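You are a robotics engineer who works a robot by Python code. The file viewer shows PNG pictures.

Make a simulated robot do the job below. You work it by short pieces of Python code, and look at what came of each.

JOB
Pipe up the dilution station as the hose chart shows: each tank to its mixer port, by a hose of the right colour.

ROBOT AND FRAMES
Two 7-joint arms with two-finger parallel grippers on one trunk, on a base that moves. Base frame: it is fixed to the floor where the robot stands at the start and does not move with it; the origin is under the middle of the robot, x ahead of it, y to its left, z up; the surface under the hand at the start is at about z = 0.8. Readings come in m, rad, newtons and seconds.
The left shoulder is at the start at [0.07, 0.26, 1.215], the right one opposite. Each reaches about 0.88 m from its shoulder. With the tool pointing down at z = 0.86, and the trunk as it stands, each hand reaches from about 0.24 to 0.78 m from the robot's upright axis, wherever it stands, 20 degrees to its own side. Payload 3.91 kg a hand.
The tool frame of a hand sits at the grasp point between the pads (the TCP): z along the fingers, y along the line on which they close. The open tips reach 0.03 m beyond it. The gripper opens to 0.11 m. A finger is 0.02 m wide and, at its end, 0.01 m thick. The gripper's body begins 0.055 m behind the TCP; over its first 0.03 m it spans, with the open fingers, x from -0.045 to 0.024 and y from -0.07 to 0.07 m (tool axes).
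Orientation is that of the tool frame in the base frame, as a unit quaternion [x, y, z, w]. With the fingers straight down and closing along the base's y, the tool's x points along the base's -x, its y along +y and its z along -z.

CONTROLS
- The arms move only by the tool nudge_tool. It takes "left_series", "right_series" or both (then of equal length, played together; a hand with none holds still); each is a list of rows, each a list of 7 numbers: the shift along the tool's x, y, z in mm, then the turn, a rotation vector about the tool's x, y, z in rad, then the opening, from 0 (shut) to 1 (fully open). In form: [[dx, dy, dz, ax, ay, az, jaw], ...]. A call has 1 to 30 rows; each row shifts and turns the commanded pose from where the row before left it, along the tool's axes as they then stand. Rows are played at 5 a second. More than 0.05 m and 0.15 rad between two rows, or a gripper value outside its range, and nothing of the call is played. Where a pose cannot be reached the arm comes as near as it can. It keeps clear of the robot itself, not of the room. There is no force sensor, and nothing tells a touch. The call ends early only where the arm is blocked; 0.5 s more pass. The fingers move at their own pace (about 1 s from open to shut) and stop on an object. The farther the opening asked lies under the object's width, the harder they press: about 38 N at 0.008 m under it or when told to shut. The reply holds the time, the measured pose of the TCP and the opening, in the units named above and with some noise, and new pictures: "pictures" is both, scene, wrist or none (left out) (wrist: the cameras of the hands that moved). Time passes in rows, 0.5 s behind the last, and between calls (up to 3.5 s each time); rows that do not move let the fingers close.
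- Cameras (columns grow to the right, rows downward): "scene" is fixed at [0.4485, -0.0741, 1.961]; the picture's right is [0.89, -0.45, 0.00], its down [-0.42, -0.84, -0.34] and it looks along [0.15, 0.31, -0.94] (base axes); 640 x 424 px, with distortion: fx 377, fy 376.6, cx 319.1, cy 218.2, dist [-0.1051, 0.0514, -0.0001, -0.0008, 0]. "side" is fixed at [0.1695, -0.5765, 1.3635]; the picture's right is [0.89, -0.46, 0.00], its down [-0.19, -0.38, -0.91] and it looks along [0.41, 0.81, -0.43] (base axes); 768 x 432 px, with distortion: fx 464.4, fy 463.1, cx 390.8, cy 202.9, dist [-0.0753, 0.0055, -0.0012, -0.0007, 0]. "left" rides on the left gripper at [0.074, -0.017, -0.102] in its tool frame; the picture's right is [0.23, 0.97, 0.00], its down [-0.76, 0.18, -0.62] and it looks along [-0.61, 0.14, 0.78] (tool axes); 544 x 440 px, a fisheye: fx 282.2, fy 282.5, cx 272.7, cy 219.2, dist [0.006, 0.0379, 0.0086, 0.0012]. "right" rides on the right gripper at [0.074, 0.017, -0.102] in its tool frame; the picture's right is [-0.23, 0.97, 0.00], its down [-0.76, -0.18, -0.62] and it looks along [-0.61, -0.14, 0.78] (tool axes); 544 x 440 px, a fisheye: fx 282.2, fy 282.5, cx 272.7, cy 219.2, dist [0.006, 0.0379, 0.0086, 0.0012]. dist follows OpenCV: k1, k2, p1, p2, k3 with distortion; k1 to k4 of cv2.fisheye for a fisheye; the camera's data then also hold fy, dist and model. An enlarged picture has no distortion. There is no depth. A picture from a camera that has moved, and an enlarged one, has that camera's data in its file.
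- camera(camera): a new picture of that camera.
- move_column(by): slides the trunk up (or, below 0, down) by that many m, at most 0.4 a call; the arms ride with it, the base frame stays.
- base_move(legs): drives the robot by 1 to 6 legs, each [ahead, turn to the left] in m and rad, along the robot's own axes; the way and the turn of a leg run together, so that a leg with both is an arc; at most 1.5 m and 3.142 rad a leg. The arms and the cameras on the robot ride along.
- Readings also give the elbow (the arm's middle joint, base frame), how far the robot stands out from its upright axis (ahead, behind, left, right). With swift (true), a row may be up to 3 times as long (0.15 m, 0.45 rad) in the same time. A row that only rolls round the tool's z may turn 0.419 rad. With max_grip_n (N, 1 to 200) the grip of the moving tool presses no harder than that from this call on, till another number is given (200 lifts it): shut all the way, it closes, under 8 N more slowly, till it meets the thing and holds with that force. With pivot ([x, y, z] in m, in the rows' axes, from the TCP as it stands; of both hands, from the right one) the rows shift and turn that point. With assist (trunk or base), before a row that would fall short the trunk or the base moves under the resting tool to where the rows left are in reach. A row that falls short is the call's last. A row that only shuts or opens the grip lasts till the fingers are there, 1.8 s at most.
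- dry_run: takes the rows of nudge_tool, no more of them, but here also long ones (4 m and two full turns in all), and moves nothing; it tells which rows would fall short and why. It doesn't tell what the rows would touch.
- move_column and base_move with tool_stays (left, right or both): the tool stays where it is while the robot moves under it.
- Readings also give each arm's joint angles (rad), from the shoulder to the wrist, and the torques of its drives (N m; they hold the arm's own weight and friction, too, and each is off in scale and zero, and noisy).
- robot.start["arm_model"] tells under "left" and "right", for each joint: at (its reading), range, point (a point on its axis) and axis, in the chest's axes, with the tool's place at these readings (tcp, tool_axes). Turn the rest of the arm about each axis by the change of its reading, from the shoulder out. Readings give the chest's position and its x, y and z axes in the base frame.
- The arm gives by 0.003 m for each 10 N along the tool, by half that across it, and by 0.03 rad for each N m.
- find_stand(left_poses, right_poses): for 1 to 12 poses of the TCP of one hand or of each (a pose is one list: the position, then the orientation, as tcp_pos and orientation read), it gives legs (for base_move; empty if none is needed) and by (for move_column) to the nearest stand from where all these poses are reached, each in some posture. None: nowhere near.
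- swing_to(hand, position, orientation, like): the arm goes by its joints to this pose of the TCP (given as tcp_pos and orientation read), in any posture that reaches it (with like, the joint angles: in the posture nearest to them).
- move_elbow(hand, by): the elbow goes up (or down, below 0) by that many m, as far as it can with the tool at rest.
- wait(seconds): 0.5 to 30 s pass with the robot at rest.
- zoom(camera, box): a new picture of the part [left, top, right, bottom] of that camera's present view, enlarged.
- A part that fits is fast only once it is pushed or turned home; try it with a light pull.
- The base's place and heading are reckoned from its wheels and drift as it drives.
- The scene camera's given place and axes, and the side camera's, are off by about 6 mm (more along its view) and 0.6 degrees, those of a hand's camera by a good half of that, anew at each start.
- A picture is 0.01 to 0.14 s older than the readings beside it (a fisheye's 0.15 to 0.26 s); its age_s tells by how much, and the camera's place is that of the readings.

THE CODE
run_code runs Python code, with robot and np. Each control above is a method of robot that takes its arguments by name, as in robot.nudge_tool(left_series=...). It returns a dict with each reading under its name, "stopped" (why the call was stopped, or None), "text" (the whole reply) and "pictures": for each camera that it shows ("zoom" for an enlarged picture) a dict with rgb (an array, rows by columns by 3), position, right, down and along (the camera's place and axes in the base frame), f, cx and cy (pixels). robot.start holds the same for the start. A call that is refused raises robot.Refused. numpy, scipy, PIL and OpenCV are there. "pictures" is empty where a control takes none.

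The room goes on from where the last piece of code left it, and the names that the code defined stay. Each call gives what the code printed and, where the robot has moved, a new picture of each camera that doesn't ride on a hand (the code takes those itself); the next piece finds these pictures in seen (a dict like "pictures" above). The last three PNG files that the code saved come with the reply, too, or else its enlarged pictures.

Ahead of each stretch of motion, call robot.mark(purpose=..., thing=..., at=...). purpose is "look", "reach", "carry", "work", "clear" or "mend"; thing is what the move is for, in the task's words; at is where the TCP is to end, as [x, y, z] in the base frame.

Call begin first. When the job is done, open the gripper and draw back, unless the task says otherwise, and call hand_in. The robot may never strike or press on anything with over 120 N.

Request:
begin()

```text
The code runs in /workdir/runs/start0.
clock: 0.0
left_tcp_pos: [0.4538, 0.4192, 1.1409]
left_orientation: [0.0, 1.0, 0.0, 0.001]
left_opening: 0.1102
left_joint angles: [-0.501, 2.365, 0.546, 1.934, -1.194, 0.585, 2.463]
left_joint torques: [12.56, 8.61, 5.46, -4.93, 0.26, 0.02, 0.21]
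left_elbow: [0.2273, 0.5154, 1.4495]
right_tcp_pos: [0.3156, 0.0059, 1.1649]
right_orientation: [0.0, 1.0, -0.001, 0.0]
right_opening: 0.1098
right_joint angles: [2.133, -0.003, -1.325, 2.098, -1.459, 0.599, -2.505]
right_joint torques: [14.59, 3.27, 4.15, -4.72, 0.02, 0.08, -0.08]
right_elbow: [0.3875, -0.228, 1.4234]
trunk travel left (down, up): [-0.725, 0.215]
robot x, y, heading: [0.0004, -0.0029, -0.003]
stands out: [0.508, 0.284, 0.598, 0.323]
chest position: [0.0008, 0.0008, 1.2154]
chest axes: [[1.0, 0.0, -0.0001], [0.0, 1.0, -0.0002], [0.0001, 0.0002, 1.0]]
at 0 s; pictures: scene, side
```

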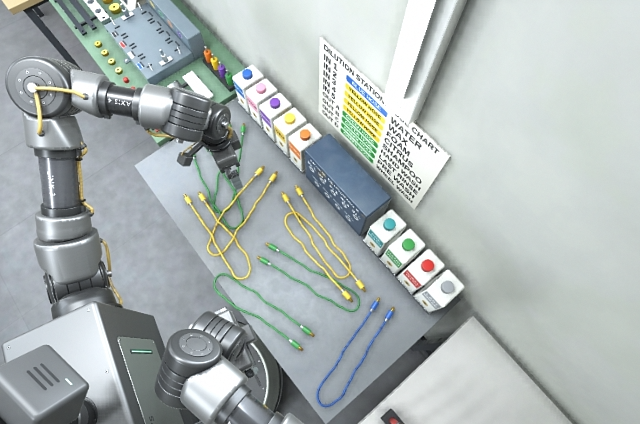

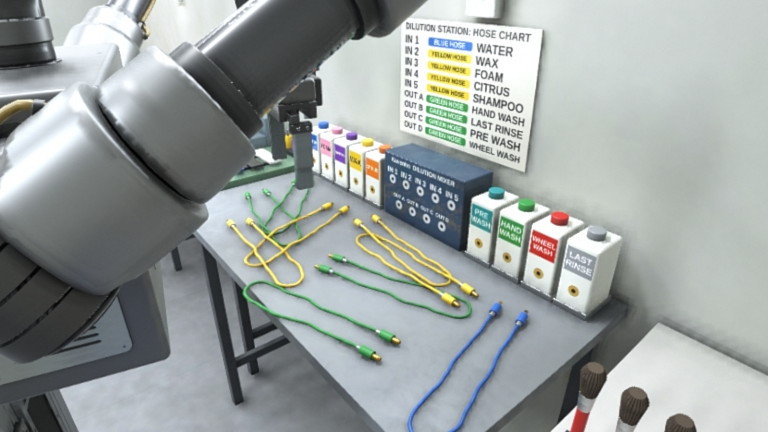

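```python
from PIL import Image
print(robot.start.keys())
print(robot.start['arm_model'])
def sv(p,name):
    Image.fromarray(p['rgb']).save(name)
r=robot.zoom(camera='side',box=[390,10,560,180]); 
print({k:(v if k!='rgb' else v.shape) for k,v in r['pictures']['zoom'].items()})
sv(r['pictures']['zoom'],'a.png')
r=robot.zoom(camera='side',box=[290,110,480,260]); sv(r['pictures']['zoom'],'b.png')
r=robot.zoom(camera='side',box=[450,170,640,330]); sv(r['pictures']['zoom'],'c.png')
```

```text
dict_keys(['stopped', 'text', 'clock', 'left_tcp_pos', 'left_orientation', 'left_opening', 'left_joint angles', 'left_joint torques', 'left_elbow', 'right_tcp_pos', 'right_orientation', 'right_opening', 'right_joint angles', 'right_joint torques', 'right_elbow', 'trunk travel left (down, up)', 'robot x, y, heading', 'stands out', 'chest position', 'chest axes', 'pictures', 'arm_model'])
{'left': {'at': [-0.50021, 2.36492, 0.54542, 1.93417, -1.19311, 0.58538, 2.46301], 'range': [[-1.15192, 2.96706], [-0.40143, 2.56563], [-2.56563, 2.56563], [0.03491, 2.51327], [-1.46608, 1.46608], [-2.00713, 2.00713], [-3.00197, 3.00197]], 'point': [[0.0698, 0.1876, 0.0001], [0.0698, 0.2599, 0.0001], [0.1086, 0.3395, 0.0712], [0.2279, 0.5136, 0.2342], [0.4204, 0.3918, 0.18], [0.4537, 0.4187, 0.1154], [0.4537, 0.4188, 0.0604]], 'axis': [[0.0, -1.0, -0.0002], [0.8775, 0.0001, -0.4796], [-0.342, -0.7008, -0.626], [0.1679, 0.6099, -0.7745], [-0.6483, -0.5236, -0.5528], [-0.6284, 0.7779, 0.0001], [-0.0002, -0.0003, 1.0]], 'slides': [False, False, False, False, False, False, False], 'tcp': [0.4538, 0.4188, -0.0746], 'tool_axes': [[-1.0, -0.0008, -0.0002], [-0.0008, 1.0, 0.0003], [0.0002, 0.0003, -1.0]]}, 'right': {'at': [2.13279, -0.00279, -1.32418, 2.09876, -1.45997, 0.59882, -2.50507], 'range': [[-1.15192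, 2.96706], [-0.40143, 2.56563], [-2.56563, 2.56563], [0.03491, 2.51327], [-1.46608, 1.46608], [-2.00713, 2.00713], [-3.00197, 3.00197]], 'point': [[0.0698, -0.188, 0.0], [0.0698, -0.2604, 0.0], [0.1659, -0.2601, 0.0605], [0.3859, -0.2293, 0.2081], [0.281, -0.02, 0.2044], [0.3162, 0.006, 0.1404], [0.3162, 0.006, 0.0854]], 'axis': [[0.0, -1.0, -0.0002], [0.533, 0.0002, -0.8461], [0.8461, 0.0027, 0.533], [-0.5163, -0.2443, 0.8209], [0.6642, 0.4909, 0.5638], [-0.5944, 0.8041, 0.0002], [0.0001, 0.0003, -1.0]], 'slides': [False, False, False, False, False, False, False], 'tcp': [0.3162, 0.0061, -0.0496], 'tool_axes': [[-1.0, 0.0, -0.0001], [0.0, 1.0, 0.0003], [0.0001, 0.0003, -1.0]]}}
{'position': array([ 0.1695, -0.5765,  1.3635]), 'right': array([ 0.8898, -0.4563,  0.    ]), 'down': array([-0.1941, -0.3785, -0.905 ]), 'along': array([ 0.4129,  0.8053, -0.4253]), 'f': 1155.5, 'cx': 169.3, 'cy': 492.3, 'age_s': 0.134, 'rgb': (435, 768, 3)}
at 0 s; pictures: a.png, b.png, c.png
```

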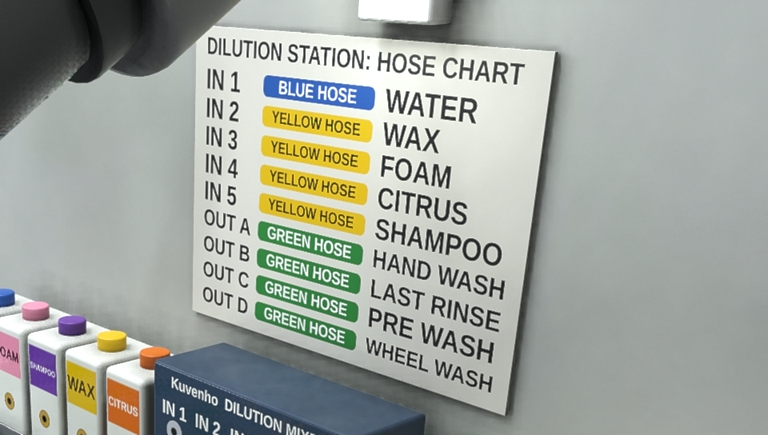

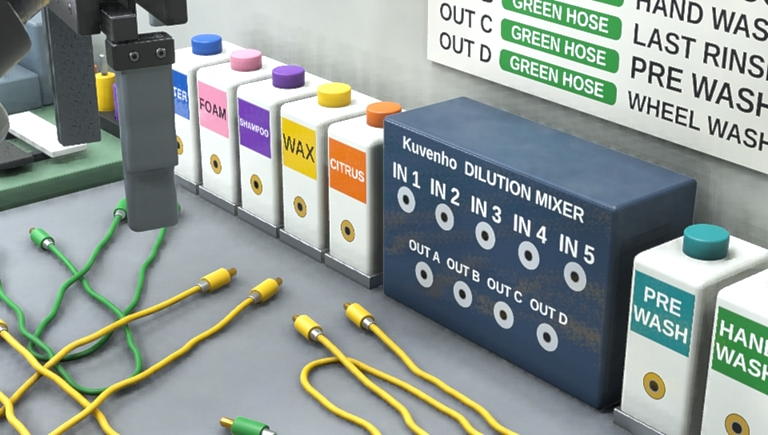

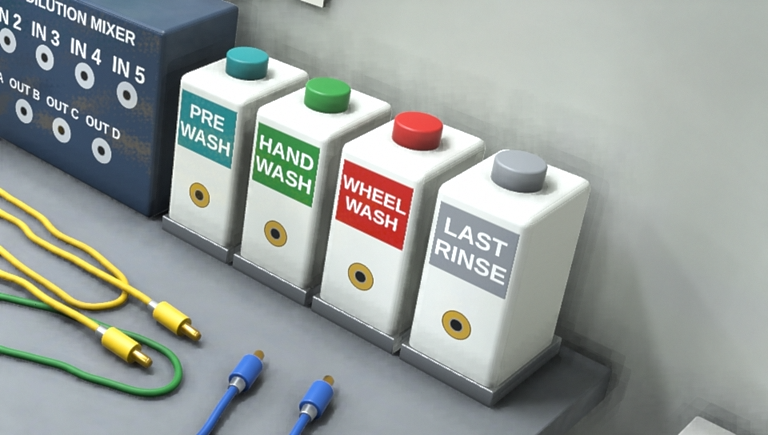

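```python
Z={}
def zoom(cam,box,name):
    r=robot.zoom(camera=cam,box=box); p=r['pictures']['zoom']; Z[name]=p; sv(p,name+'.png'); return p
zoom('scene',[130,110,330,300],'s1')
zoom('scene',[200,170,420,370],'s2')
zoom('scene',[280,270,470,424],'s3')
for k in Z: print(Z[k]['rgb'].shape,Z[k]['f'],Z[k]['cx'],Z[k]['cy'])
print({k:(v if k!='rgb' else v.shape) for k,v in robot.start['pictures']['scene'].items()})
```

```text
(422, 640, 3) 813.0 518.1 240.7
(422, 640, 3) 778.2 339.1 100.7
(422, 640, 3) 978.6 167.7 -135.0
{'position': array([ 0.4485, -0.0741,  1.961 ]), 'right': array([ 0.893, -0.45 ,  0.   ]), 'down': array([-0.4227, -0.8388, -0.3432]), 'along': array([ 0.1544,  0.3065, -0.9393]), 'f': 377.0, 'cx': 319.1, 'cy': 218.2, 'fy': 376.6, 'dist': array([-1.051e-01,  5.140e-02, -1.000e-04, -8.000e-04,  0.000e+00]), 'model': 'radial', 'age_s': 0.111, 'rgb': (424, 640, 3)}
at 0 s; pictures: s1.png, s2.png, s3.png
```

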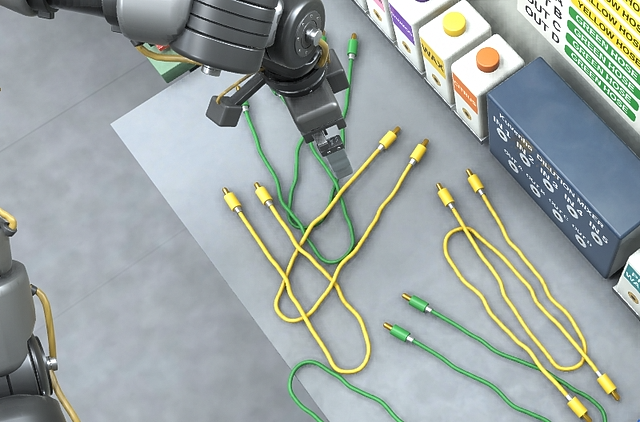

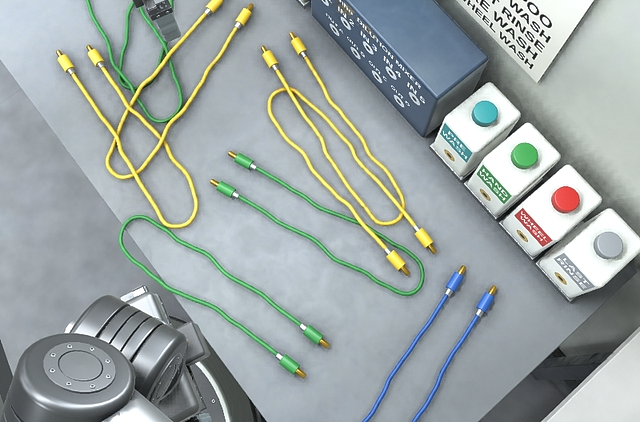

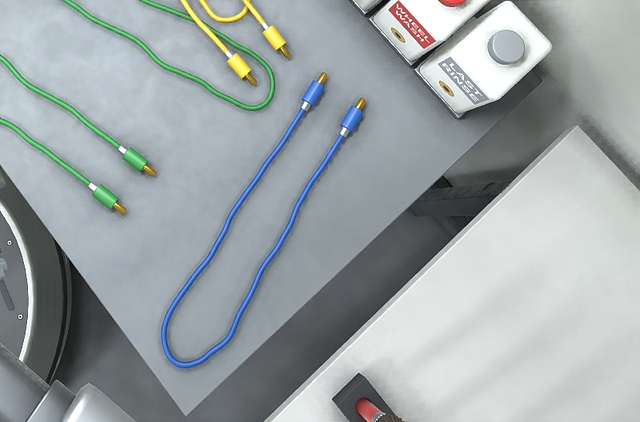

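```python
for c in ['left','right']:
    r=robot.camera(camera=c); p=r['pictures'][c]; Z[c+'0']=p; sv(p,c+'0.png')
    print({k:(v if k!='rgb' else v.shape) for k,v in p.items()})
zoom('side',[190,160,430,330],'d1')
```

```text
{'position': array([0.3803, 0.4012, 1.2415]), 'right': array([-2.289e-01,  9.735e-01,  2.000e-04]), 'down': array([0.7616, 0.179 , 0.6228]), 'along': array([ 0.6062,  0.1427, -0.7823]), 'f': 282.2, 'cx': 272.7, 'cy': 219.2, 'fy': 282.5, 'dist': array([0.006 , 0.0379, 0.0086, 0.0012]), 'model': 'fisheye', 'age_s': 0.259, 'rgb': (440, 544, 3)}
{'position': array([0.2428, 0.0231, 1.2667]), 'right': array([ 0.2264,  0.9741, -0.    ]), 'down': array([ 0.7618, -0.1771,  0.6231]), 'along': array([ 0.607 , -0.141 , -0.7822]), 'f': 282.2, 'cx': 272.7, 'cy': 219.2, 'fy': 282.5, 'dist': array([0.006 , 0.0379, 0.0086, 0.0012]), 'model': 'fisheye', 'age_s': 0.235, 'rgb': (440, 544, 3)}
at 0 s; pictures: left0.png, right0.png, d1.png
```

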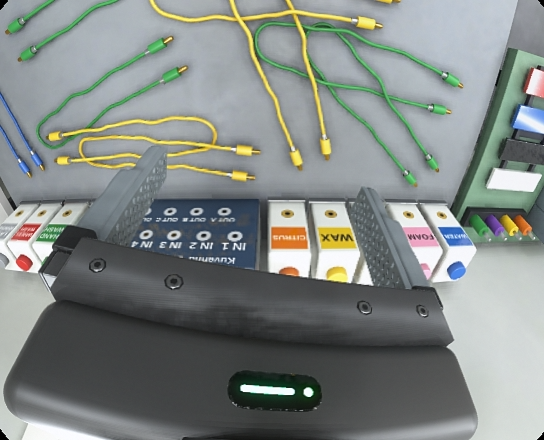

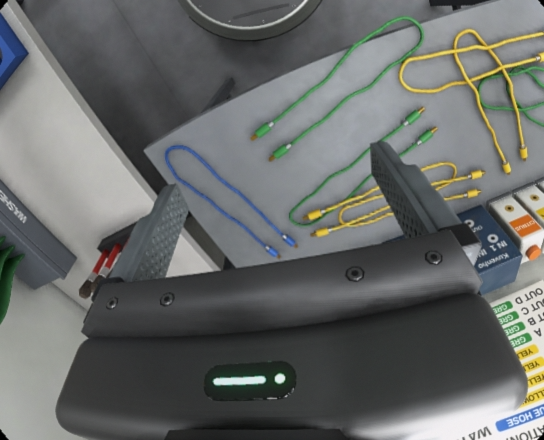

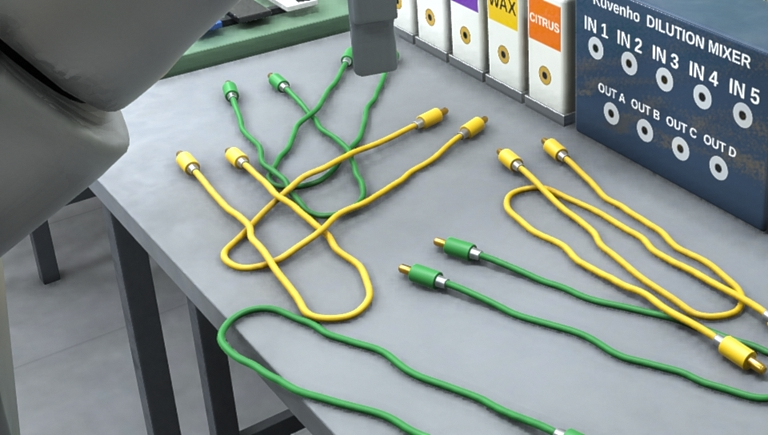

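```python
import cv2, json
from scipy.spatial.transform import Rotation as Rot
from scipy.optimize import least_squares
np.set_printoptions(precision=4,suppress=True,linewidth=160)
def camR(p):
    M=np.array([p['right'],p['down'],p['along']],float).T
    U,S,Vt=np.linalg.svd(M); return U@Vt
def Kof(p): return np.array([[p['f'],0,p['cx']],[0,p.get('fy',p['f']),p['cy']],[0,0,1.]])
def ray_c(p,uv):
    uv=np.array(uv,float).reshape(-1,1,2); m=p.get('model')
    if m=='fisheye': n=cv2.fisheye.undistortPoints(uv,Kof(p),np.array(p['dist'],float)).reshape(-1,2)
    elif m=='radial': n=cv2.undistortPoints(uv,Kof(p),np.array(p['dist'],float)).reshape(-1,2)
    else: n=(uv.reshape(-1,2)-[p['cx'],p['cy']])/p['f']
    d=np.c_[n,np.ones(len(n))]; return d/np.linalg.norm(d,axis=1)[:,None]
def ray(p,uv): return (camR(p)@ray_c(p,uv).T).T
def proj_c(p,Xc):
    Xc=np.array(Xc,float).reshape(-1,3); m=p.get('model')
    if m=='fisheye':
        r=np.hypot(Xc[:,0],Xc[:,1])+1e-12; th=np.arctan2(r,Xc[:,2]); k=p['dist']
        td=th*(1+k[0]*th**2+k[1]*th**4+k[2]*th**6+k[3]*th**8)
        return np.c_[p['f']*td*Xc[:,0]/r+p['cx'],p['fy']*td*Xc[:,1]/r+p['cy']]
    if m=='radial': return cv2.projectPoints(Xc.reshape(-1,1,3),np.zeros(3),np.zeros(3),Kof(p),np.array(p['dist'],float))[0].reshape(-1,2)
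    return Xc[:,:2]/Xc[:,2:]*p['f']+[p['cx'],p['cy']]
def proj(p,X):
    X=np.array(X,float).reshape(-1,3); return proj_c(p,(X-p['position'])@camR(p))
def onz(p,uv,z):
    d=ray(p,uv); o=np.array(p['position']); return o+d*((z-o[2])/d[:,2])[:,None]
def onplane(p,uv,P0,n):
    d=ray(p,uv); o=np.array(p['position']); n=np.array(n,float); return o+d*(((np.array(P0)-o)@n)/(d@n))[:,None]
def tri(obs):
    A=np.zeros((3,3));b=np.zeros(3)
    for p,uv in obs:
        d=ray(p,uv)[0]; M=np.eye(3)-np.outer(d,d); A+=M; b+=M@p['position']
    X=np.linalg.solve(A,b)
    return X,[np.round(proj(p,X)[0]-uv,1).tolist() for p,uv in obs]
zoom('side',[375,150,475,240],'dm')
zoom('side',[300,125,400,215],'dl')
zoom('side',[465,210,605,320],'dr')
```

```text
at 0 s; pictures: dm.png, dl.png, dr.png
```

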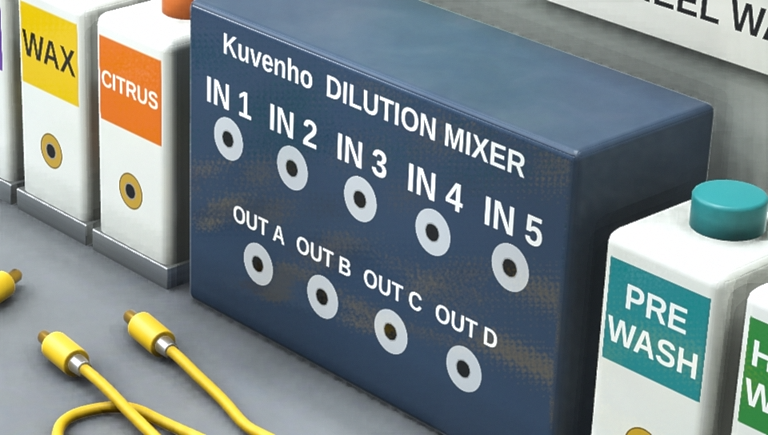

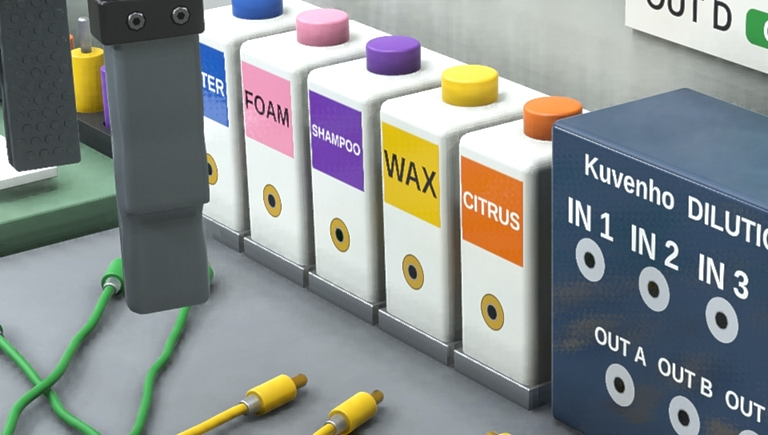

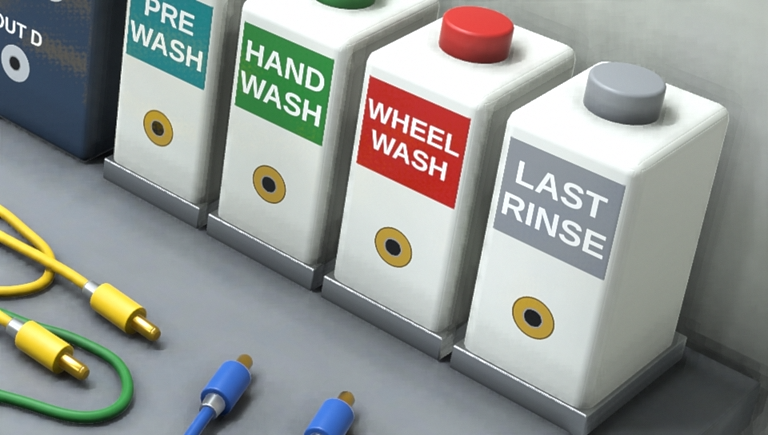

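```python
zoom('scene',[290,130,400,230],'sm')
zoom('left',[110,180,290,280],'lm')
zoom('left',[260,180,480,290],'ll')
for k in ['lm','ll']: print({a:(v if a!='rgb' else v.shape) for a,v in Z[k].items()})
```

```text
{'position': array([0.3803, 0.4012, 1.2415]), 'right': array([-0.2289,  0.9735,  0.0002]), 'down': array([0.7616, 0.179 , 0.6228]), 'along': array([ 0.6062,  0.1427, -0.7823]), 'f': 758.1, 'cx': 496.7, 'cy': 238.2, 'age_s': 0.259, 'rgb': (544, 544, 3)}
{'position': array([0.3803, 0.4012, 1.2415]), 'right': array([-0.2289,  0.9735,  0.0002]), 'down': array([0.7616, 0.179 , 0.6228]), 'along': array([ 0.6062,  0.1427, -0.7823]), 'f': 572.7, 'cx': 26.1, 'cy': 231.6, 'age_s': 0.259, 'rgb': (544, 544, 3)}
at 0 s; pictures: sm.png, lm.png, ll.png
```

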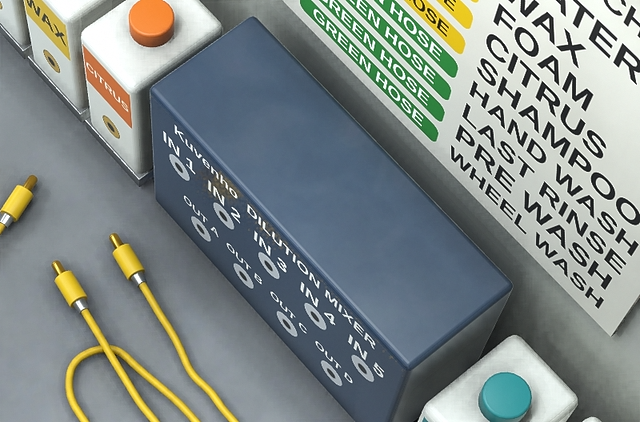

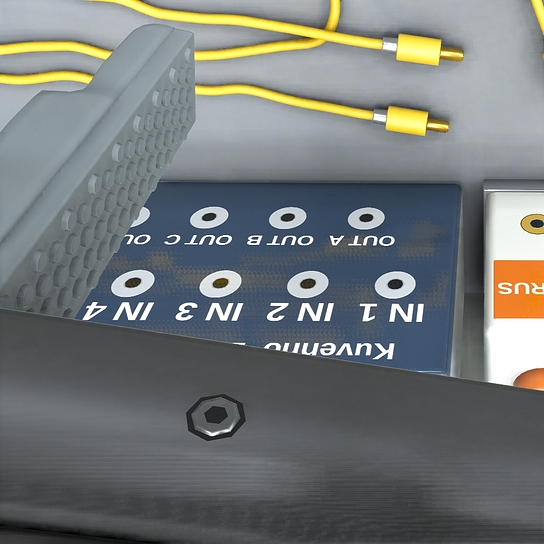

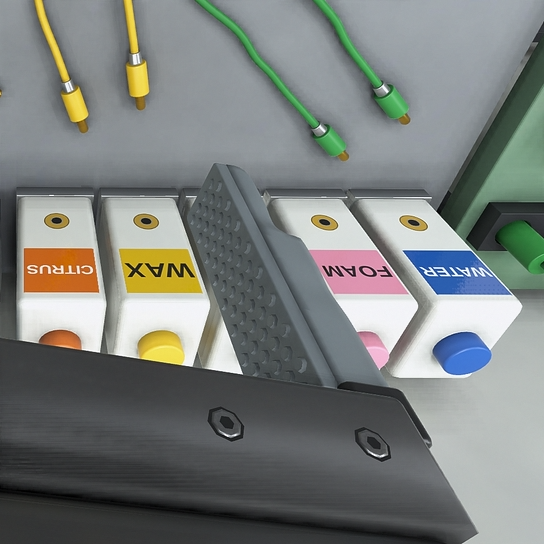

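```python
O={
'IN1':[('dm',(228,139)),('sm',(179,166)),('lm',(395,284))],
'IN2':[('dm',(292,168)),('sm',(223,214)),('lm',(307,283))],
'IN3':[('dm',(360,199)),('sm',(269,265)),('lm',(220,283))],
'IN4':[('dm',(433,232)),('sm',(316,316)),('lm',(132,283))],
'IN5':[('dm',(510,268)),('sm',(363,368))],
'A':[('dm',(258,264)),('sm',(201,228)),('lm',(366,218))],
'B':[('dm',(322,297)),('sm',(244,276)),('lm',(288,217))],
'C':[('dm',(391,332)),('sm',(287,323)),('lm',(209,217))],
'D':[('dm',(464,369)),('sm',(331,373))],
'CITRUS':[('dm',(130,191)),('sm',(111,128)),('ll',(57,221))],
'WAX':[('dm',(51,151)),('sm',(52,62)),('ll',(146,221))],
'FOAM':[('dl',(272,201)),('ll',(324,222))],
'WATER':[('dl',(210,171)),('ll',(413,222))],
'PRE':[('dr',(158,128)),('s2',(447,156))],
'HAND':[('dr',(268,184)),('s2',(483,195))],
'WHEEL':[('dr',(393,247)),('s2',(521,238))],
'LAST':[('dr',(533,318)),('s2',(560,279))],
}
for k,v in O.items():
    X,e=tri([(Z[a],b) for a,b in v]); print(k,X,e)
    if len(v)==3: print('    ',tri([(Z[a],b) for a,b in (v[0],v[2])])[0], tri([(Z[a],b) for a,b in v[:2]])[0])
```

```text
IN1 [0.6781 0.4153 0.9136] [[-8.9, -7.9], [10.9, 7.0], [7.6, -2.4]]
     [0.6824 0.4114 0.9105] [0.6811 0.4249 0.9053]
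IN2 [0.6895 0.3655 0.9132] [[-10.1, -8.2], [11.0, 7.2], [7.5, -2.2]]
     [0.6939 0.3612 0.9101] [0.6928 0.3746 0.9048]
IN3 [0.7012 0.3155 0.9125] [[-10.5, -7.9], [10.7, 5.8], [6.2, -3.2]]
     [0.7059 0.3115 0.9096] [0.704  0.3226 0.9049]
IN4 [0.7132 0.2655 0.9119] [[-11.1, -8.0], [10.7, 5.4], [5.9, -3.6]]
     [0.7179 0.2613 0.9093] [0.7158 0.2715 0.9046]
IN5 [0.7273 0.2211 0.9037] [[-14.5, 0.0], [9.6, 0.9]]
A [0.6838 0.3904 0.8488] [[-8.6, -8.4], [10.8, 6.3], [6.7, -3.6]]
     [0.6884 0.3866 0.8455] [0.6865 0.3996 0.8395]
B [0.6953 0.3405 0.8478] [[-9.0, -8.1], [10.4, 5.4], [5.7, -3.7]]
     [0.7    0.3368 0.8447] [0.6977 0.348  0.8394]
C [0.7071 0.2908 0.8473] [[-10.3, -9.0], [11.1, 5.8], [6.0, -4.0]]
     [0.712  0.2865 0.8442] [0.7099 0.2982 0.8383]
D [0.7209 0.2467 0.8384] [[-14.7, -0.2], [9.6, 0.8]]
CITRUS [0.6585 0.4981 0.8549] [[-7.0, -7.4], [10.9, 5.6], [5.3, -3.1]]
     [0.663  0.4954 0.8516] [0.6601 0.5078 0.8466]
WAX [0.6417 0.5728 0.8551] [[-5.9, -6.4], [10.9, 6.4], [6.5, -2.3]]
     [0.6452 0.5692 0.8525] [0.6432 0.5839 0.847 ]
FOAM [0.6101 0.7163 0.8544] [[2.2, -1.3], [0.8, -1.8]]
WATER [0.5935 0.7913 0.8534] [[2.1, -1.0], [1.0, -1.6]]
PRE [0.7436 0.1347 0.8438] [[-15.8, -0.0], [6.0, 0.8]]
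HAND [0.7615 0.0593 0.8426] [[-16.4, 0.1], [6.0, 1.0]]
WHEEL [ 0.7774 -0.0198  0.8439] [[-16.8, 0.2], [5.8, 1.3]]
LAST [ 0.7969 -0.0946  0.8415] [[-18.3, 0.1], [6.0, 1.6]]
at 0 s; pictures: none, as the robot has not moved
```

```python
TH=np.arctan2(0.2288,0.9735)
def frame(th):
    return np.array([np.cos(th),np.sin(th),0]),np.array([-np.sin(th),np.cos(th),0])
N_,S_=frame(TH); UP=np.array([0,0,1.])
def W(n,s,z): return N_*n+S_*s+UP*z
def NS(X):
    X=np.array(X,float); return np.stack([X@N_,X@S_,X[...,2]],-1)
CORR={}  # camera -> (rotvec in cam frame, dpos)
def corr(p,cam):
    if cam not in CORR: return p
    rv,dp=CORR[cam]; R0=camR(p); R1=R0@Rot.from_rotvec(rv).as_matrix(); q=dict(p)
    q['right'],q['down'],q['along']=R1.T; q['position']=np.array(p['position'])+R0@dp; return q
def tiles(cam,boxes):
    return [robot.zoom(camera=cam,box=b)['pictures']['zoom'] for b in boxes]
SB=[[x,y,x+120,y+80] for x in range(120,440,80) for y in range(90,360,52)]
def ortho(ts,cam,z=0.808,nr=(0.22,0.85),sr=(-0.42,0.78),res=0.001,grid=True):
    ns=np.arange(nr[1],nr[0],-res); ss=np.arange(sr[1],sr[0],-res)
    NN,SS=np.meshgrid(ns,ss,indexing='ij'); P=NN[...,None]*N_+SS[...,None]*S_+UP*z
    out=np.zeros(NN.shape+(3,),np.uint8); best=np.full(NN.shape,-1e9)
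    for t in ts:
        t=corr(t,cam); h,w=t['rgb'].shape[:2]; uv=proj(t,P.reshape(-1,3)).reshape(NN.shape+(2,)).astype(np.float32)
        sc=np.minimum(np.minimum(uv[...,0],w-1-uv[...,0]),np.minimum(uv[...,1],h-1-uv[...,1]))
        im=cv2.remap(t['rgb'],uv[...,0],uv[...,1],cv2.INTER_CUBIC); m=(sc>0)&(sc>best); out[m]=im[m]; best[m]=sc[m]
    if grid:
        st=0.1 if res>0.0006 else 0.05
        for n in np.arange(np.ceil(nr[0]/st)*st,nr[1],st):
            y=int(round((nr[1]-n)/res)); cv2.putText(out,'%.2f'%n,(2,y+4),0,0.4,(255,0,0),1)
            for s in np.arange(np.ceil(sr[0]/st)*st,sr[1],st):
                x=int(round((sr[1]-s)/res)); cv2.drawMarker(out,(x,y),(255,0,0),cv2.MARKER_CROSS,5,1)
        for s in np.arange(np.ceil(sr[0]/st)*st,sr[1],st):
            x=int(round((sr[1]-s)/res)); cv2.putText(out,'%.2f'%s,(x-15,12),0,0.4,(255,0,0),1)
    return out
T0=tiles('scene',SB)
Image.fromarray(ortho(T0,'scene')).save('o.png')
```

```text
Traceback (most recent call last):
  File "code7", line 34, in <module>
    T0=tiles('scene',SB)
  File "code7", line 15, in tiles
    return [robot.zoom(camera=cam,box=b)['pictures']['zoom'] for b in boxes]
            ~~~~~~~~~~^^^^^^^^^^^^^^^^^^
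Refused: 430 is not a number from 0 to 424
at 0 s; pictures: 019_zoom.png, 020_zoom.png, 021_zoom.png
```

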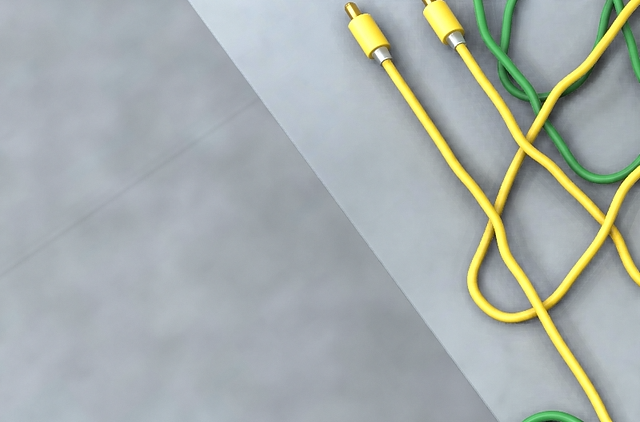

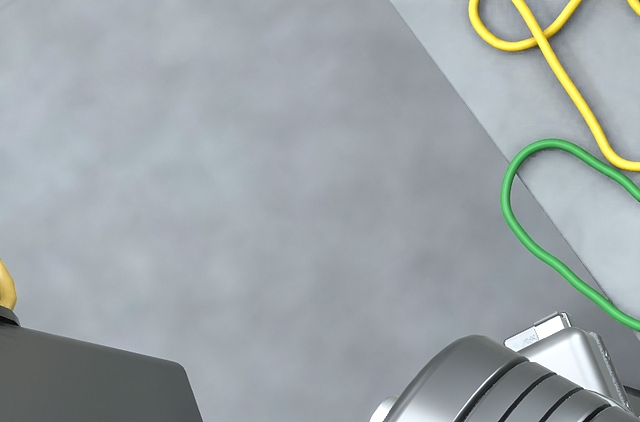

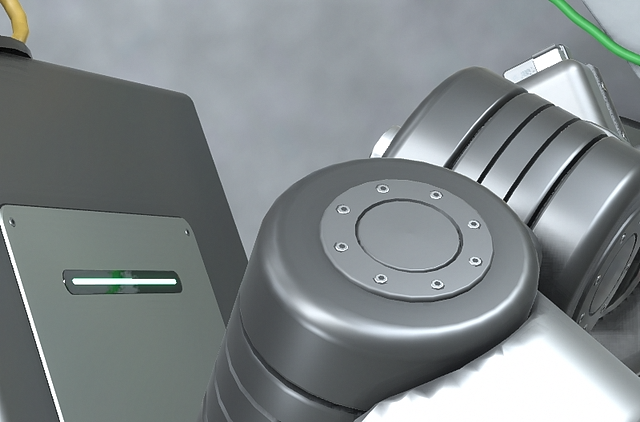

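```python
SB=[[x,y,x+130,y+86] for x,y in [(130,90),(210,70),(130,150),(220,140),(170,210),(270,195),(200,270),(300,255),(260,338),(340,300),(370,230)]]
T0=tiles('scene',SB)
Image.fromarray(ortho(T0,'scene')).save('o.png')
```

```text
at 0 s; pictures: o.png
```

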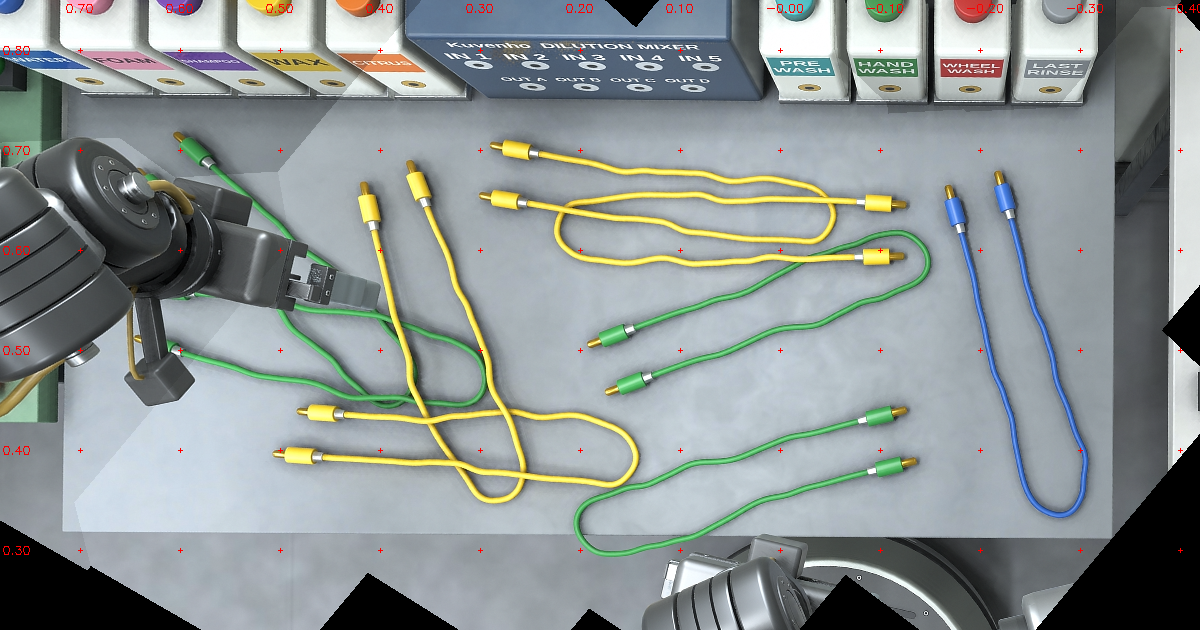

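```python
zoom('scene',[190,185,270,285],'x1')
zoom('scene',[270,185,380,315],'x2')
zoom('left',[240,0,470,190],'x3')
```

```text
at 0 s; pictures: x1.png, x2.png, x3.png
```

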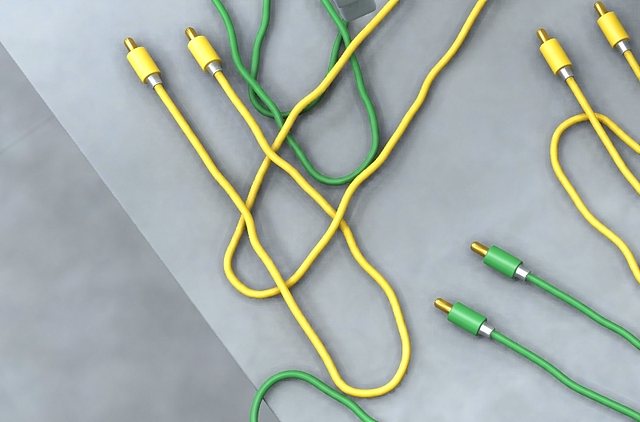

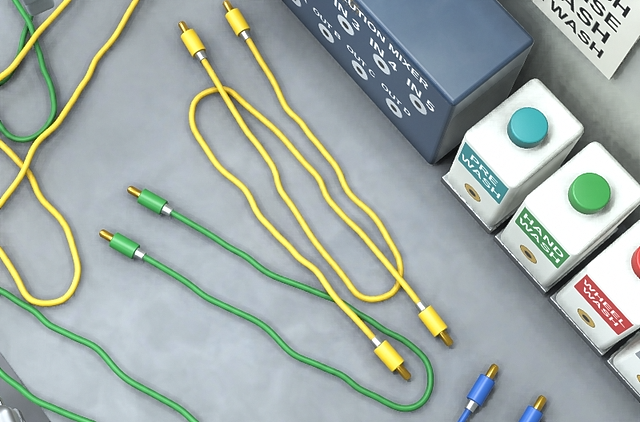

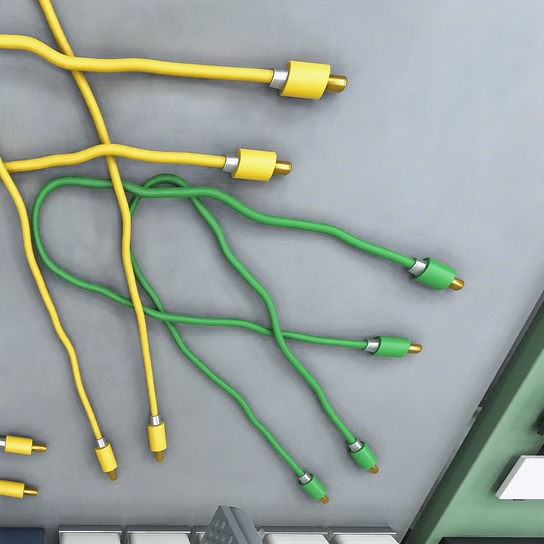

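```python
RAW={c:robot.start['pictures'][c] for c in ['scene','side']}
def look(cam,X,half,raw=None):
    """enlarged picture around base point X; half = half width in m"""
    if raw is None: raw=RAW[cam] if cam in RAW else robot.camera(camera=cam)['pictures'][cam]
    rc=corr(raw,cam); uv=proj(rc,X)[0]; h,w=raw['rgb'].shape[:2]
    d=np.linalg.norm(np.array(X)-rc['position']); hw=max(half/d*raw['f'],w/14.); hh=hw*(h/w if cam in RAW else 1)
    b=[max(0,uv[0]-hw),max(0,uv[1]-hh),min(w,uv[0]+hw),min(h,uv[1]+hh)]
    return robot.zoom(camera=cam,box=[int(round(x)) for x in b])['pictures']['zoom']
p=look('side',W(0.41,-0.105,0.81),0.06); Z['pl_side']=p; sv(p,'a.png'); print(p['f'])
p=look('scene',W(0.41,-0.105,0.81),0.06); Z['pl_scene']=p; print(p['f'])
o=ortho([p],'scene',z=0.809,nr=(0.36,0.46),sr=(-0.16,-0.05),res=0.000125); Image.fromarray(o).save('b.png')
p=look('side',W(0.755,-0.23,0.85),0.06); sv(p,'c.png'); Z['po_side']=p
```

```text
3162.1
2513.4
at 0 s; pictures: a.png, b.png, c.png
```

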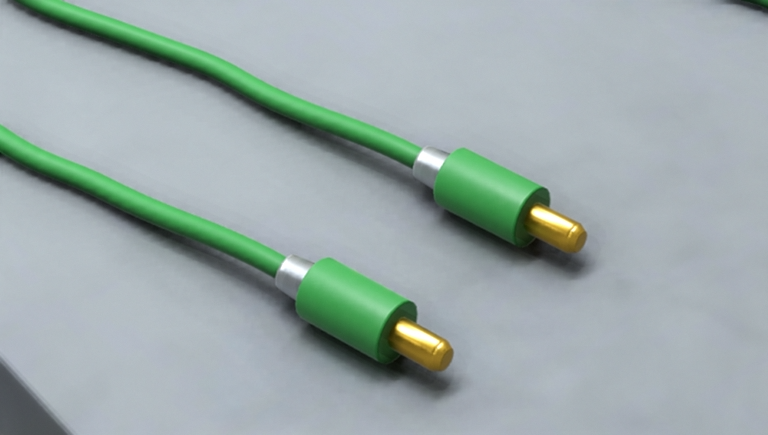

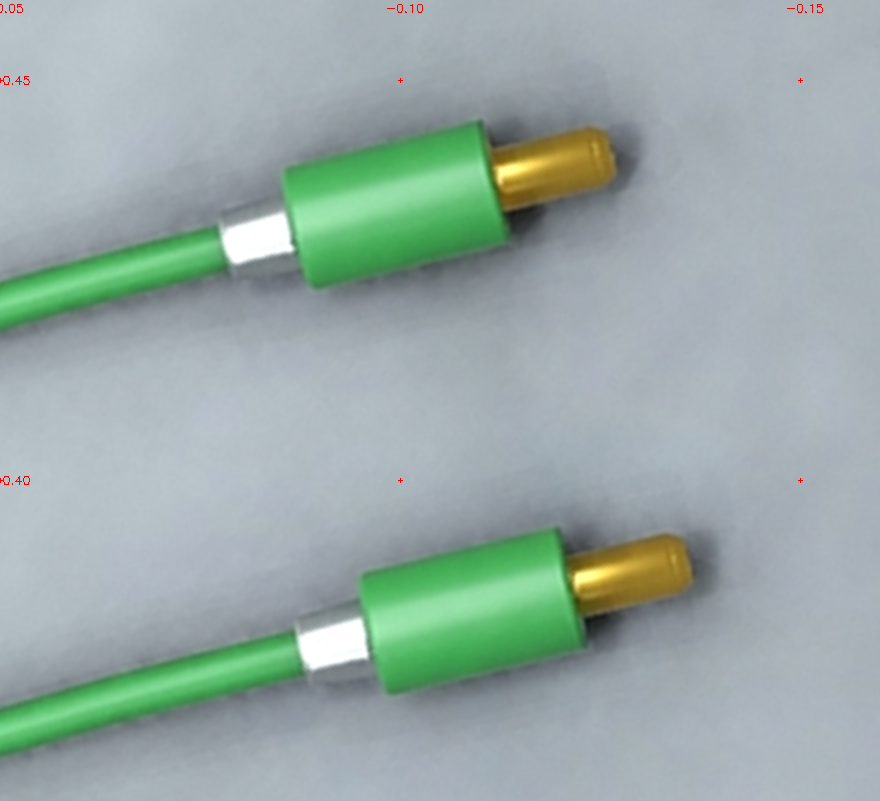

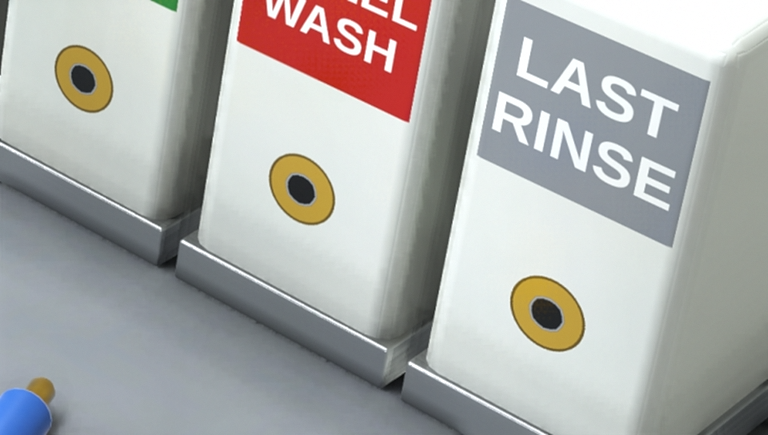

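```python
rs=[robot.camera(camera='left') for i in range(8)]
print(rs[0].keys()); print(rs[0]['text'])
for k in ['left_tcp_pos','left_orientation','left_opening','left_joint angles','left_joint torques','right_tcp_pos','robot x, y, heading','clock']:
    if k in rs[0]:
        a=np.array([r[k] for r in rs]); print(k,a.mean(0),a.std(0))
print(np.array([r['pictures']['left']['position'] for r in rs]))
print(np.array([r['pictures']['left']['along'] for r in rs]))
```

```text
dict_keys(['stopped', 'text', 'taken', 'pictures'])
taken
[[0.3803 0.4012 1.2415]
 [0.3803 0.4012 1.2415]
 [0.3803 0.4012 1.2415]
 [0.3803 0.4012 1.2415]
 [0.3803 0.4012 1.2415]
 [0.3803 0.4012 1.2415]
 [0.3803 0.4012 1.2415]
 [0.3803 0.4012 1.2415]]
[[ 0.6062  0.1427 -0.7823]
 [ 0.6062  0.1427 -0.7823]
 [ 0.6062  0.1427 -0.7823]
 [ 0.6062  0.1427 -0.7823]
 [ 0.6062  0.1427 -0.7823]
 [ 0.6062  0.1427 -0.7823]
 [ 0.6062  0.1427 -0.7823]
 [ 0.6062  0.1427 -0.7823]]
at 0 s; pictures: none, as the robot has not moved
```

```python
from scipy import ndimage as ndi
def rectify(p,C,half,res):
    g=np.arange(-half,half+res/2,res); ZZ,SS=np.meshgrid(-g,-g,indexing='ij')
    P=np.array(C)+SS[...,None]*S_+ZZ[...,None]*UP
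    uv=proj(p,P.reshape(-1,3)).reshape(ZZ.shape+(2,)).astype(np.float32)
    return cv2.remap(p['rgb'],uv[...,0],uv[...,1],cv2.INTER_CUBIC,borderMode=cv2.BORDER_CONSTANT),g
def fitcirc(x,y,c0,r0,fs=1.0):
    f=lambda q:np.hypot(x-q[0],y-q[1])-q[2]
    s=least_squares(f,[c0[0],c0[1],r0],loss='cauchy',f_scale=fs); return s.x,f(s.x)
def find_port(p,C,mixer,search=0.012,R0=None,dbg=None):
    """p: corrected pinhole picture. returns centre on the plane through C, radius, inlier share"""
    res=0.0001; R0=R0 or (0.0125 if mixer else 0.011); half=search+R0+0.005
    im,g=rectify(p,C,half,res); f=im.astype(np.float32)
    ch=f[...,:2].mean(2) if mixer else (f[...,0]-f[...,2])/(f.sum(2)+60)*500
    ch=cv2.GaussianBlur(ch,(0,0),1.5)
    k=int((R0+0.003)/res); yy,xx=np.mgrid[-k:k+1,-k:k+1]*res; rr=np.hypot(xx,yy)
    T=((rr>0.0055)&(rr<R0)).astype(np.float32); M=(rr<R0+0.003).astype(np.float32); T=(T-T[M>0].mean())*M
    sc=cv2.filter2D(ch,-1,T,borderType=cv2.BORDER_REPLICATE); c=len(g)//2; m=int(search/res)
    sub=sc[c-m:c+m+1,c-m:c+m+1]; j,i=np.unravel_index(sub.argmax(),sub.shape); cx,cy,r=i+c-m,j+c-m,R0/res
    a=np.linspace(0,2*np.pi,180,endpoint=False)
    for w in (22,8):
        t=np.arange(-w,w+.1,0.25); X=cx+np.cos(a)[:,None]*(r+t); Y=cy+np.sin(a)[:,None]*(r+t)
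        pr=ndi.map_coordinates(ch,[Y,X],order=1); gr=-ndi.gaussian_filter1d(pr,5,axis=1,order=1); b=gr.argmax(1); st=gr.max(1)
        ok=(st>0.35*np.percentile(st,75))&(b>0)&(b<len(t)-1); x=X[np.arange(180),b][ok]; y=Y[np.arange(180),b][ok]
        (cx,cy,r),e=fitcirc(x,y,(cx,cy),r,1.5)
    if dbg is not None:
        d=im.copy(); cv2.circle(d,(int(cx*16),int(cy*16)),int(r*16),(255,0,0),1,cv2.LINE_AA,4); cv2.drawMarker(d,(int(round(cx)),int(round(cy))),(255,0,0),0,10,1)
        dbg.append(cv2.resize(d,(220,220),interpolation=cv2.INTER_AREA))
    return np.array(C)-(cx*res-half)*S_-(cy*res-half)*UP, r*res, (np.abs(e)<3).sum()/180
def sheet(ims,name,cols=5):
    h,w=ims[0].shape[:2]; ims=list(ims)+[np.zeros((h,w,3),np.uint8)]*(-len(ims)%cols)
    Image.fromarray(np.vstack([np.hstack(ims[i:i+cols]) for i in range(0,len(ims),cols)])).save(name)
PORT={}
for i in range(5): PORT['IN%d'%(i+1)]=W(0.755,0.249-0.0513*i,0.912)
for i,k in enumerate('ABCD'): PORT[k]=W(0.755,0.2234-0.0513*i,0.847)
for i,k in enumerate(['CITRUS','WAX','SHAMPOO','FOAM','WATER']): PORT[k]=W(0.755,0.334+0.0755*i,0.854)
for i,k in enumerate(['PRE','HAND','WHEEL','LAST']): PORT[k]=W(0.755,-0.04-0.079*i,0.854)
ISM=lambda k:k.startswith('IN') or len(k)==1
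OBS=[]  # (cam, picture meta, feature, uv, apparent radius / range)
def meta(p): return {k:v for k,v in p.items() if k!='rgb'}
def obs_port(cam,k,raw=None,search=0.012,dbg=None,add=True,minq=0.6):
    p=look(cam,PORT[k],search+0.02,raw); pc=corr(p,cam)
    X,r,q=find_port(pc,PORT[k],ISM(k),search,dbg=dbg)
    o=dict(cam=cam,p=meta(p),k=k,uv=proj(pc,X)[0],ang=r/np.linalg.norm(X-pc['position']),q=q)
    if add and q>minq: OBS.append(o)
    return X,r,q,o
for cam in ['side','scene','left']:
    dbg=[]; raw=Z['left0'] if cam=='left' else None
    for k in PORT:
        try:
            X,r,q,o=obs_port(cam,k,raw,0.02,dbg,add=False); print(cam,k,NS(X),round(r,5),round(q,2)); Z['o',cam,k]=o
        except Exception as e: print(cam,k,'fail',e)
    sheet(dbg,cam+'.png',6)
```

```text
side IN1 [0.755  0.2416 0.9117] 0.01201 1.0
side IN2 [0.755  0.1905 0.9112] 0.01201 1.0
side IN3 [0.755  0.1393 0.9107] 0.01199 1.0
side IN4 [0.755  0.0879 0.9102] 0.01203 1.0
side IN5 [0.755  0.0367 0.9097] 0.012 1.0
side A [0.755  0.2165 0.8465] 0.01201 1.0
side B [0.755  0.1653 0.8459] 0.01204 1.0
side C [0.755  0.1141 0.8453] 0.01208 1.0
side D [0.755  0.0628 0.8447] 0.01205 1.0
side CITRUS [0.755  0.3276 0.8526] 0.01056 0.96
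side WAX [0.755  0.4041 0.8533] 0.01054 0.99
side SHAMPOO [0.755  0.4801 0.8544] 0.0105 0.98
side FOAM [0.755  0.5562 0.8552] 0.01046 0.94
side WATER [0.755  0.6326 0.856 ] 0.01065 0.53
side PRE [ 0.755  -0.05    0.8485] 0.01071 1.0
side HAND [ 0.755  -0.1273  0.8476] 0.01072 1.0
side WHEEL [ 0.755  -0.2048  0.8467] 0.01076 1.0
side LAST [ 0.755  -0.2826  0.8459] 0.0108 1.0
scene IN1 [0.755  0.262  0.9043] 0.01213 0.89
scene IN2 [0.755  0.2102 0.9032] 0.01215 0.93
scene IN3 [0.755  0.1587 0.9015] 0.01213 0.91
scene IN4 [0.755  0.1069 0.8999] 0.01218 0.91
scene IN5 [0.755  0.0551 0.8985] 0.01218 0.93
scene A [0.755  0.237  0.8372] 0.01216 0.86
scene B [0.755  0.1853 0.8355] 0.01219 0.84
scene C [0.755  0.1336 0.834 ] 0.01224 0.94
scene D [0.755  0.0817 0.8323] 0.01223 0.87
scene CITRUS [0.755  0.349  0.8456] 0.01068 0.78
scene WAX [0.755  0.4258 0.8482] 0.01065 0.78
scene SHAMPOO [0.755  0.5026 0.8504] 0.01058 0.78
scene FOAM [0.755  0.5788 0.853 ] 0.01058 0.76
scene WATER [0.755  0.6555 0.8549] 0.01055 0.66
scene PRE [ 0.755  -0.0324  0.8335] 0.01083 0.89
scene HAND [ 0.755  -0.1108  0.8312] 0.01084 0.96
scene WHEEL [ 0.755  -0.2088  0.874 ] 0.00976 0.22
scene LAST [ 0.755  -0.28    0.8352] 0.01109 0.28
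left IN1 [0.755  0.245  0.9161] 0.01171 1.0
left IN2 [0.755  0.1945 0.9157] 0.01173 1.0
left IN3 [0.755  0.1441 0.9152] 0.01172 1.0
left IN4 [0.755  0.0934 0.9149] 0.01178 1.0
left IN5 [0.755  0.0638 0.8975] 0.0126 0.32
left A [0.755  0.2197 0.8525] 0.01173 1.0
left B [0.755  0.1692 0.8521] 0.01175 1.0
left C [0.755  0.1186 0.8515] 0.01181 1.0
left D [0.755  0.0678 0.8511] 0.01177 0.39
left CITRUS [0.755  0.3292 0.8586] 0.01045 1.0
left WAX [0.755  0.4043 0.8594] 0.01042 1.0
left SHAMPOO [0.755  0.4752 0.851 ] 0.01045 0.27
left FOAM [0.755  0.5537 0.8609] 0.01036 1.0
left WATER [0.755  0.6279 0.8614] 0.01031 1.0
left PRE [ 0.755  -0.0234  0.8362] 0.01091 0.39
left HAND [ 0.755  -0.1206  0.8541] 0.01059 1.0
left WHEEL [ 0.755  -0.1978  0.8533] 0.0106 1.0
left LAST [ 0.755  -0.2753  0.8524] 0.01064 1.0
at 0 s; pictures: side.png, scene.png, left.png
```

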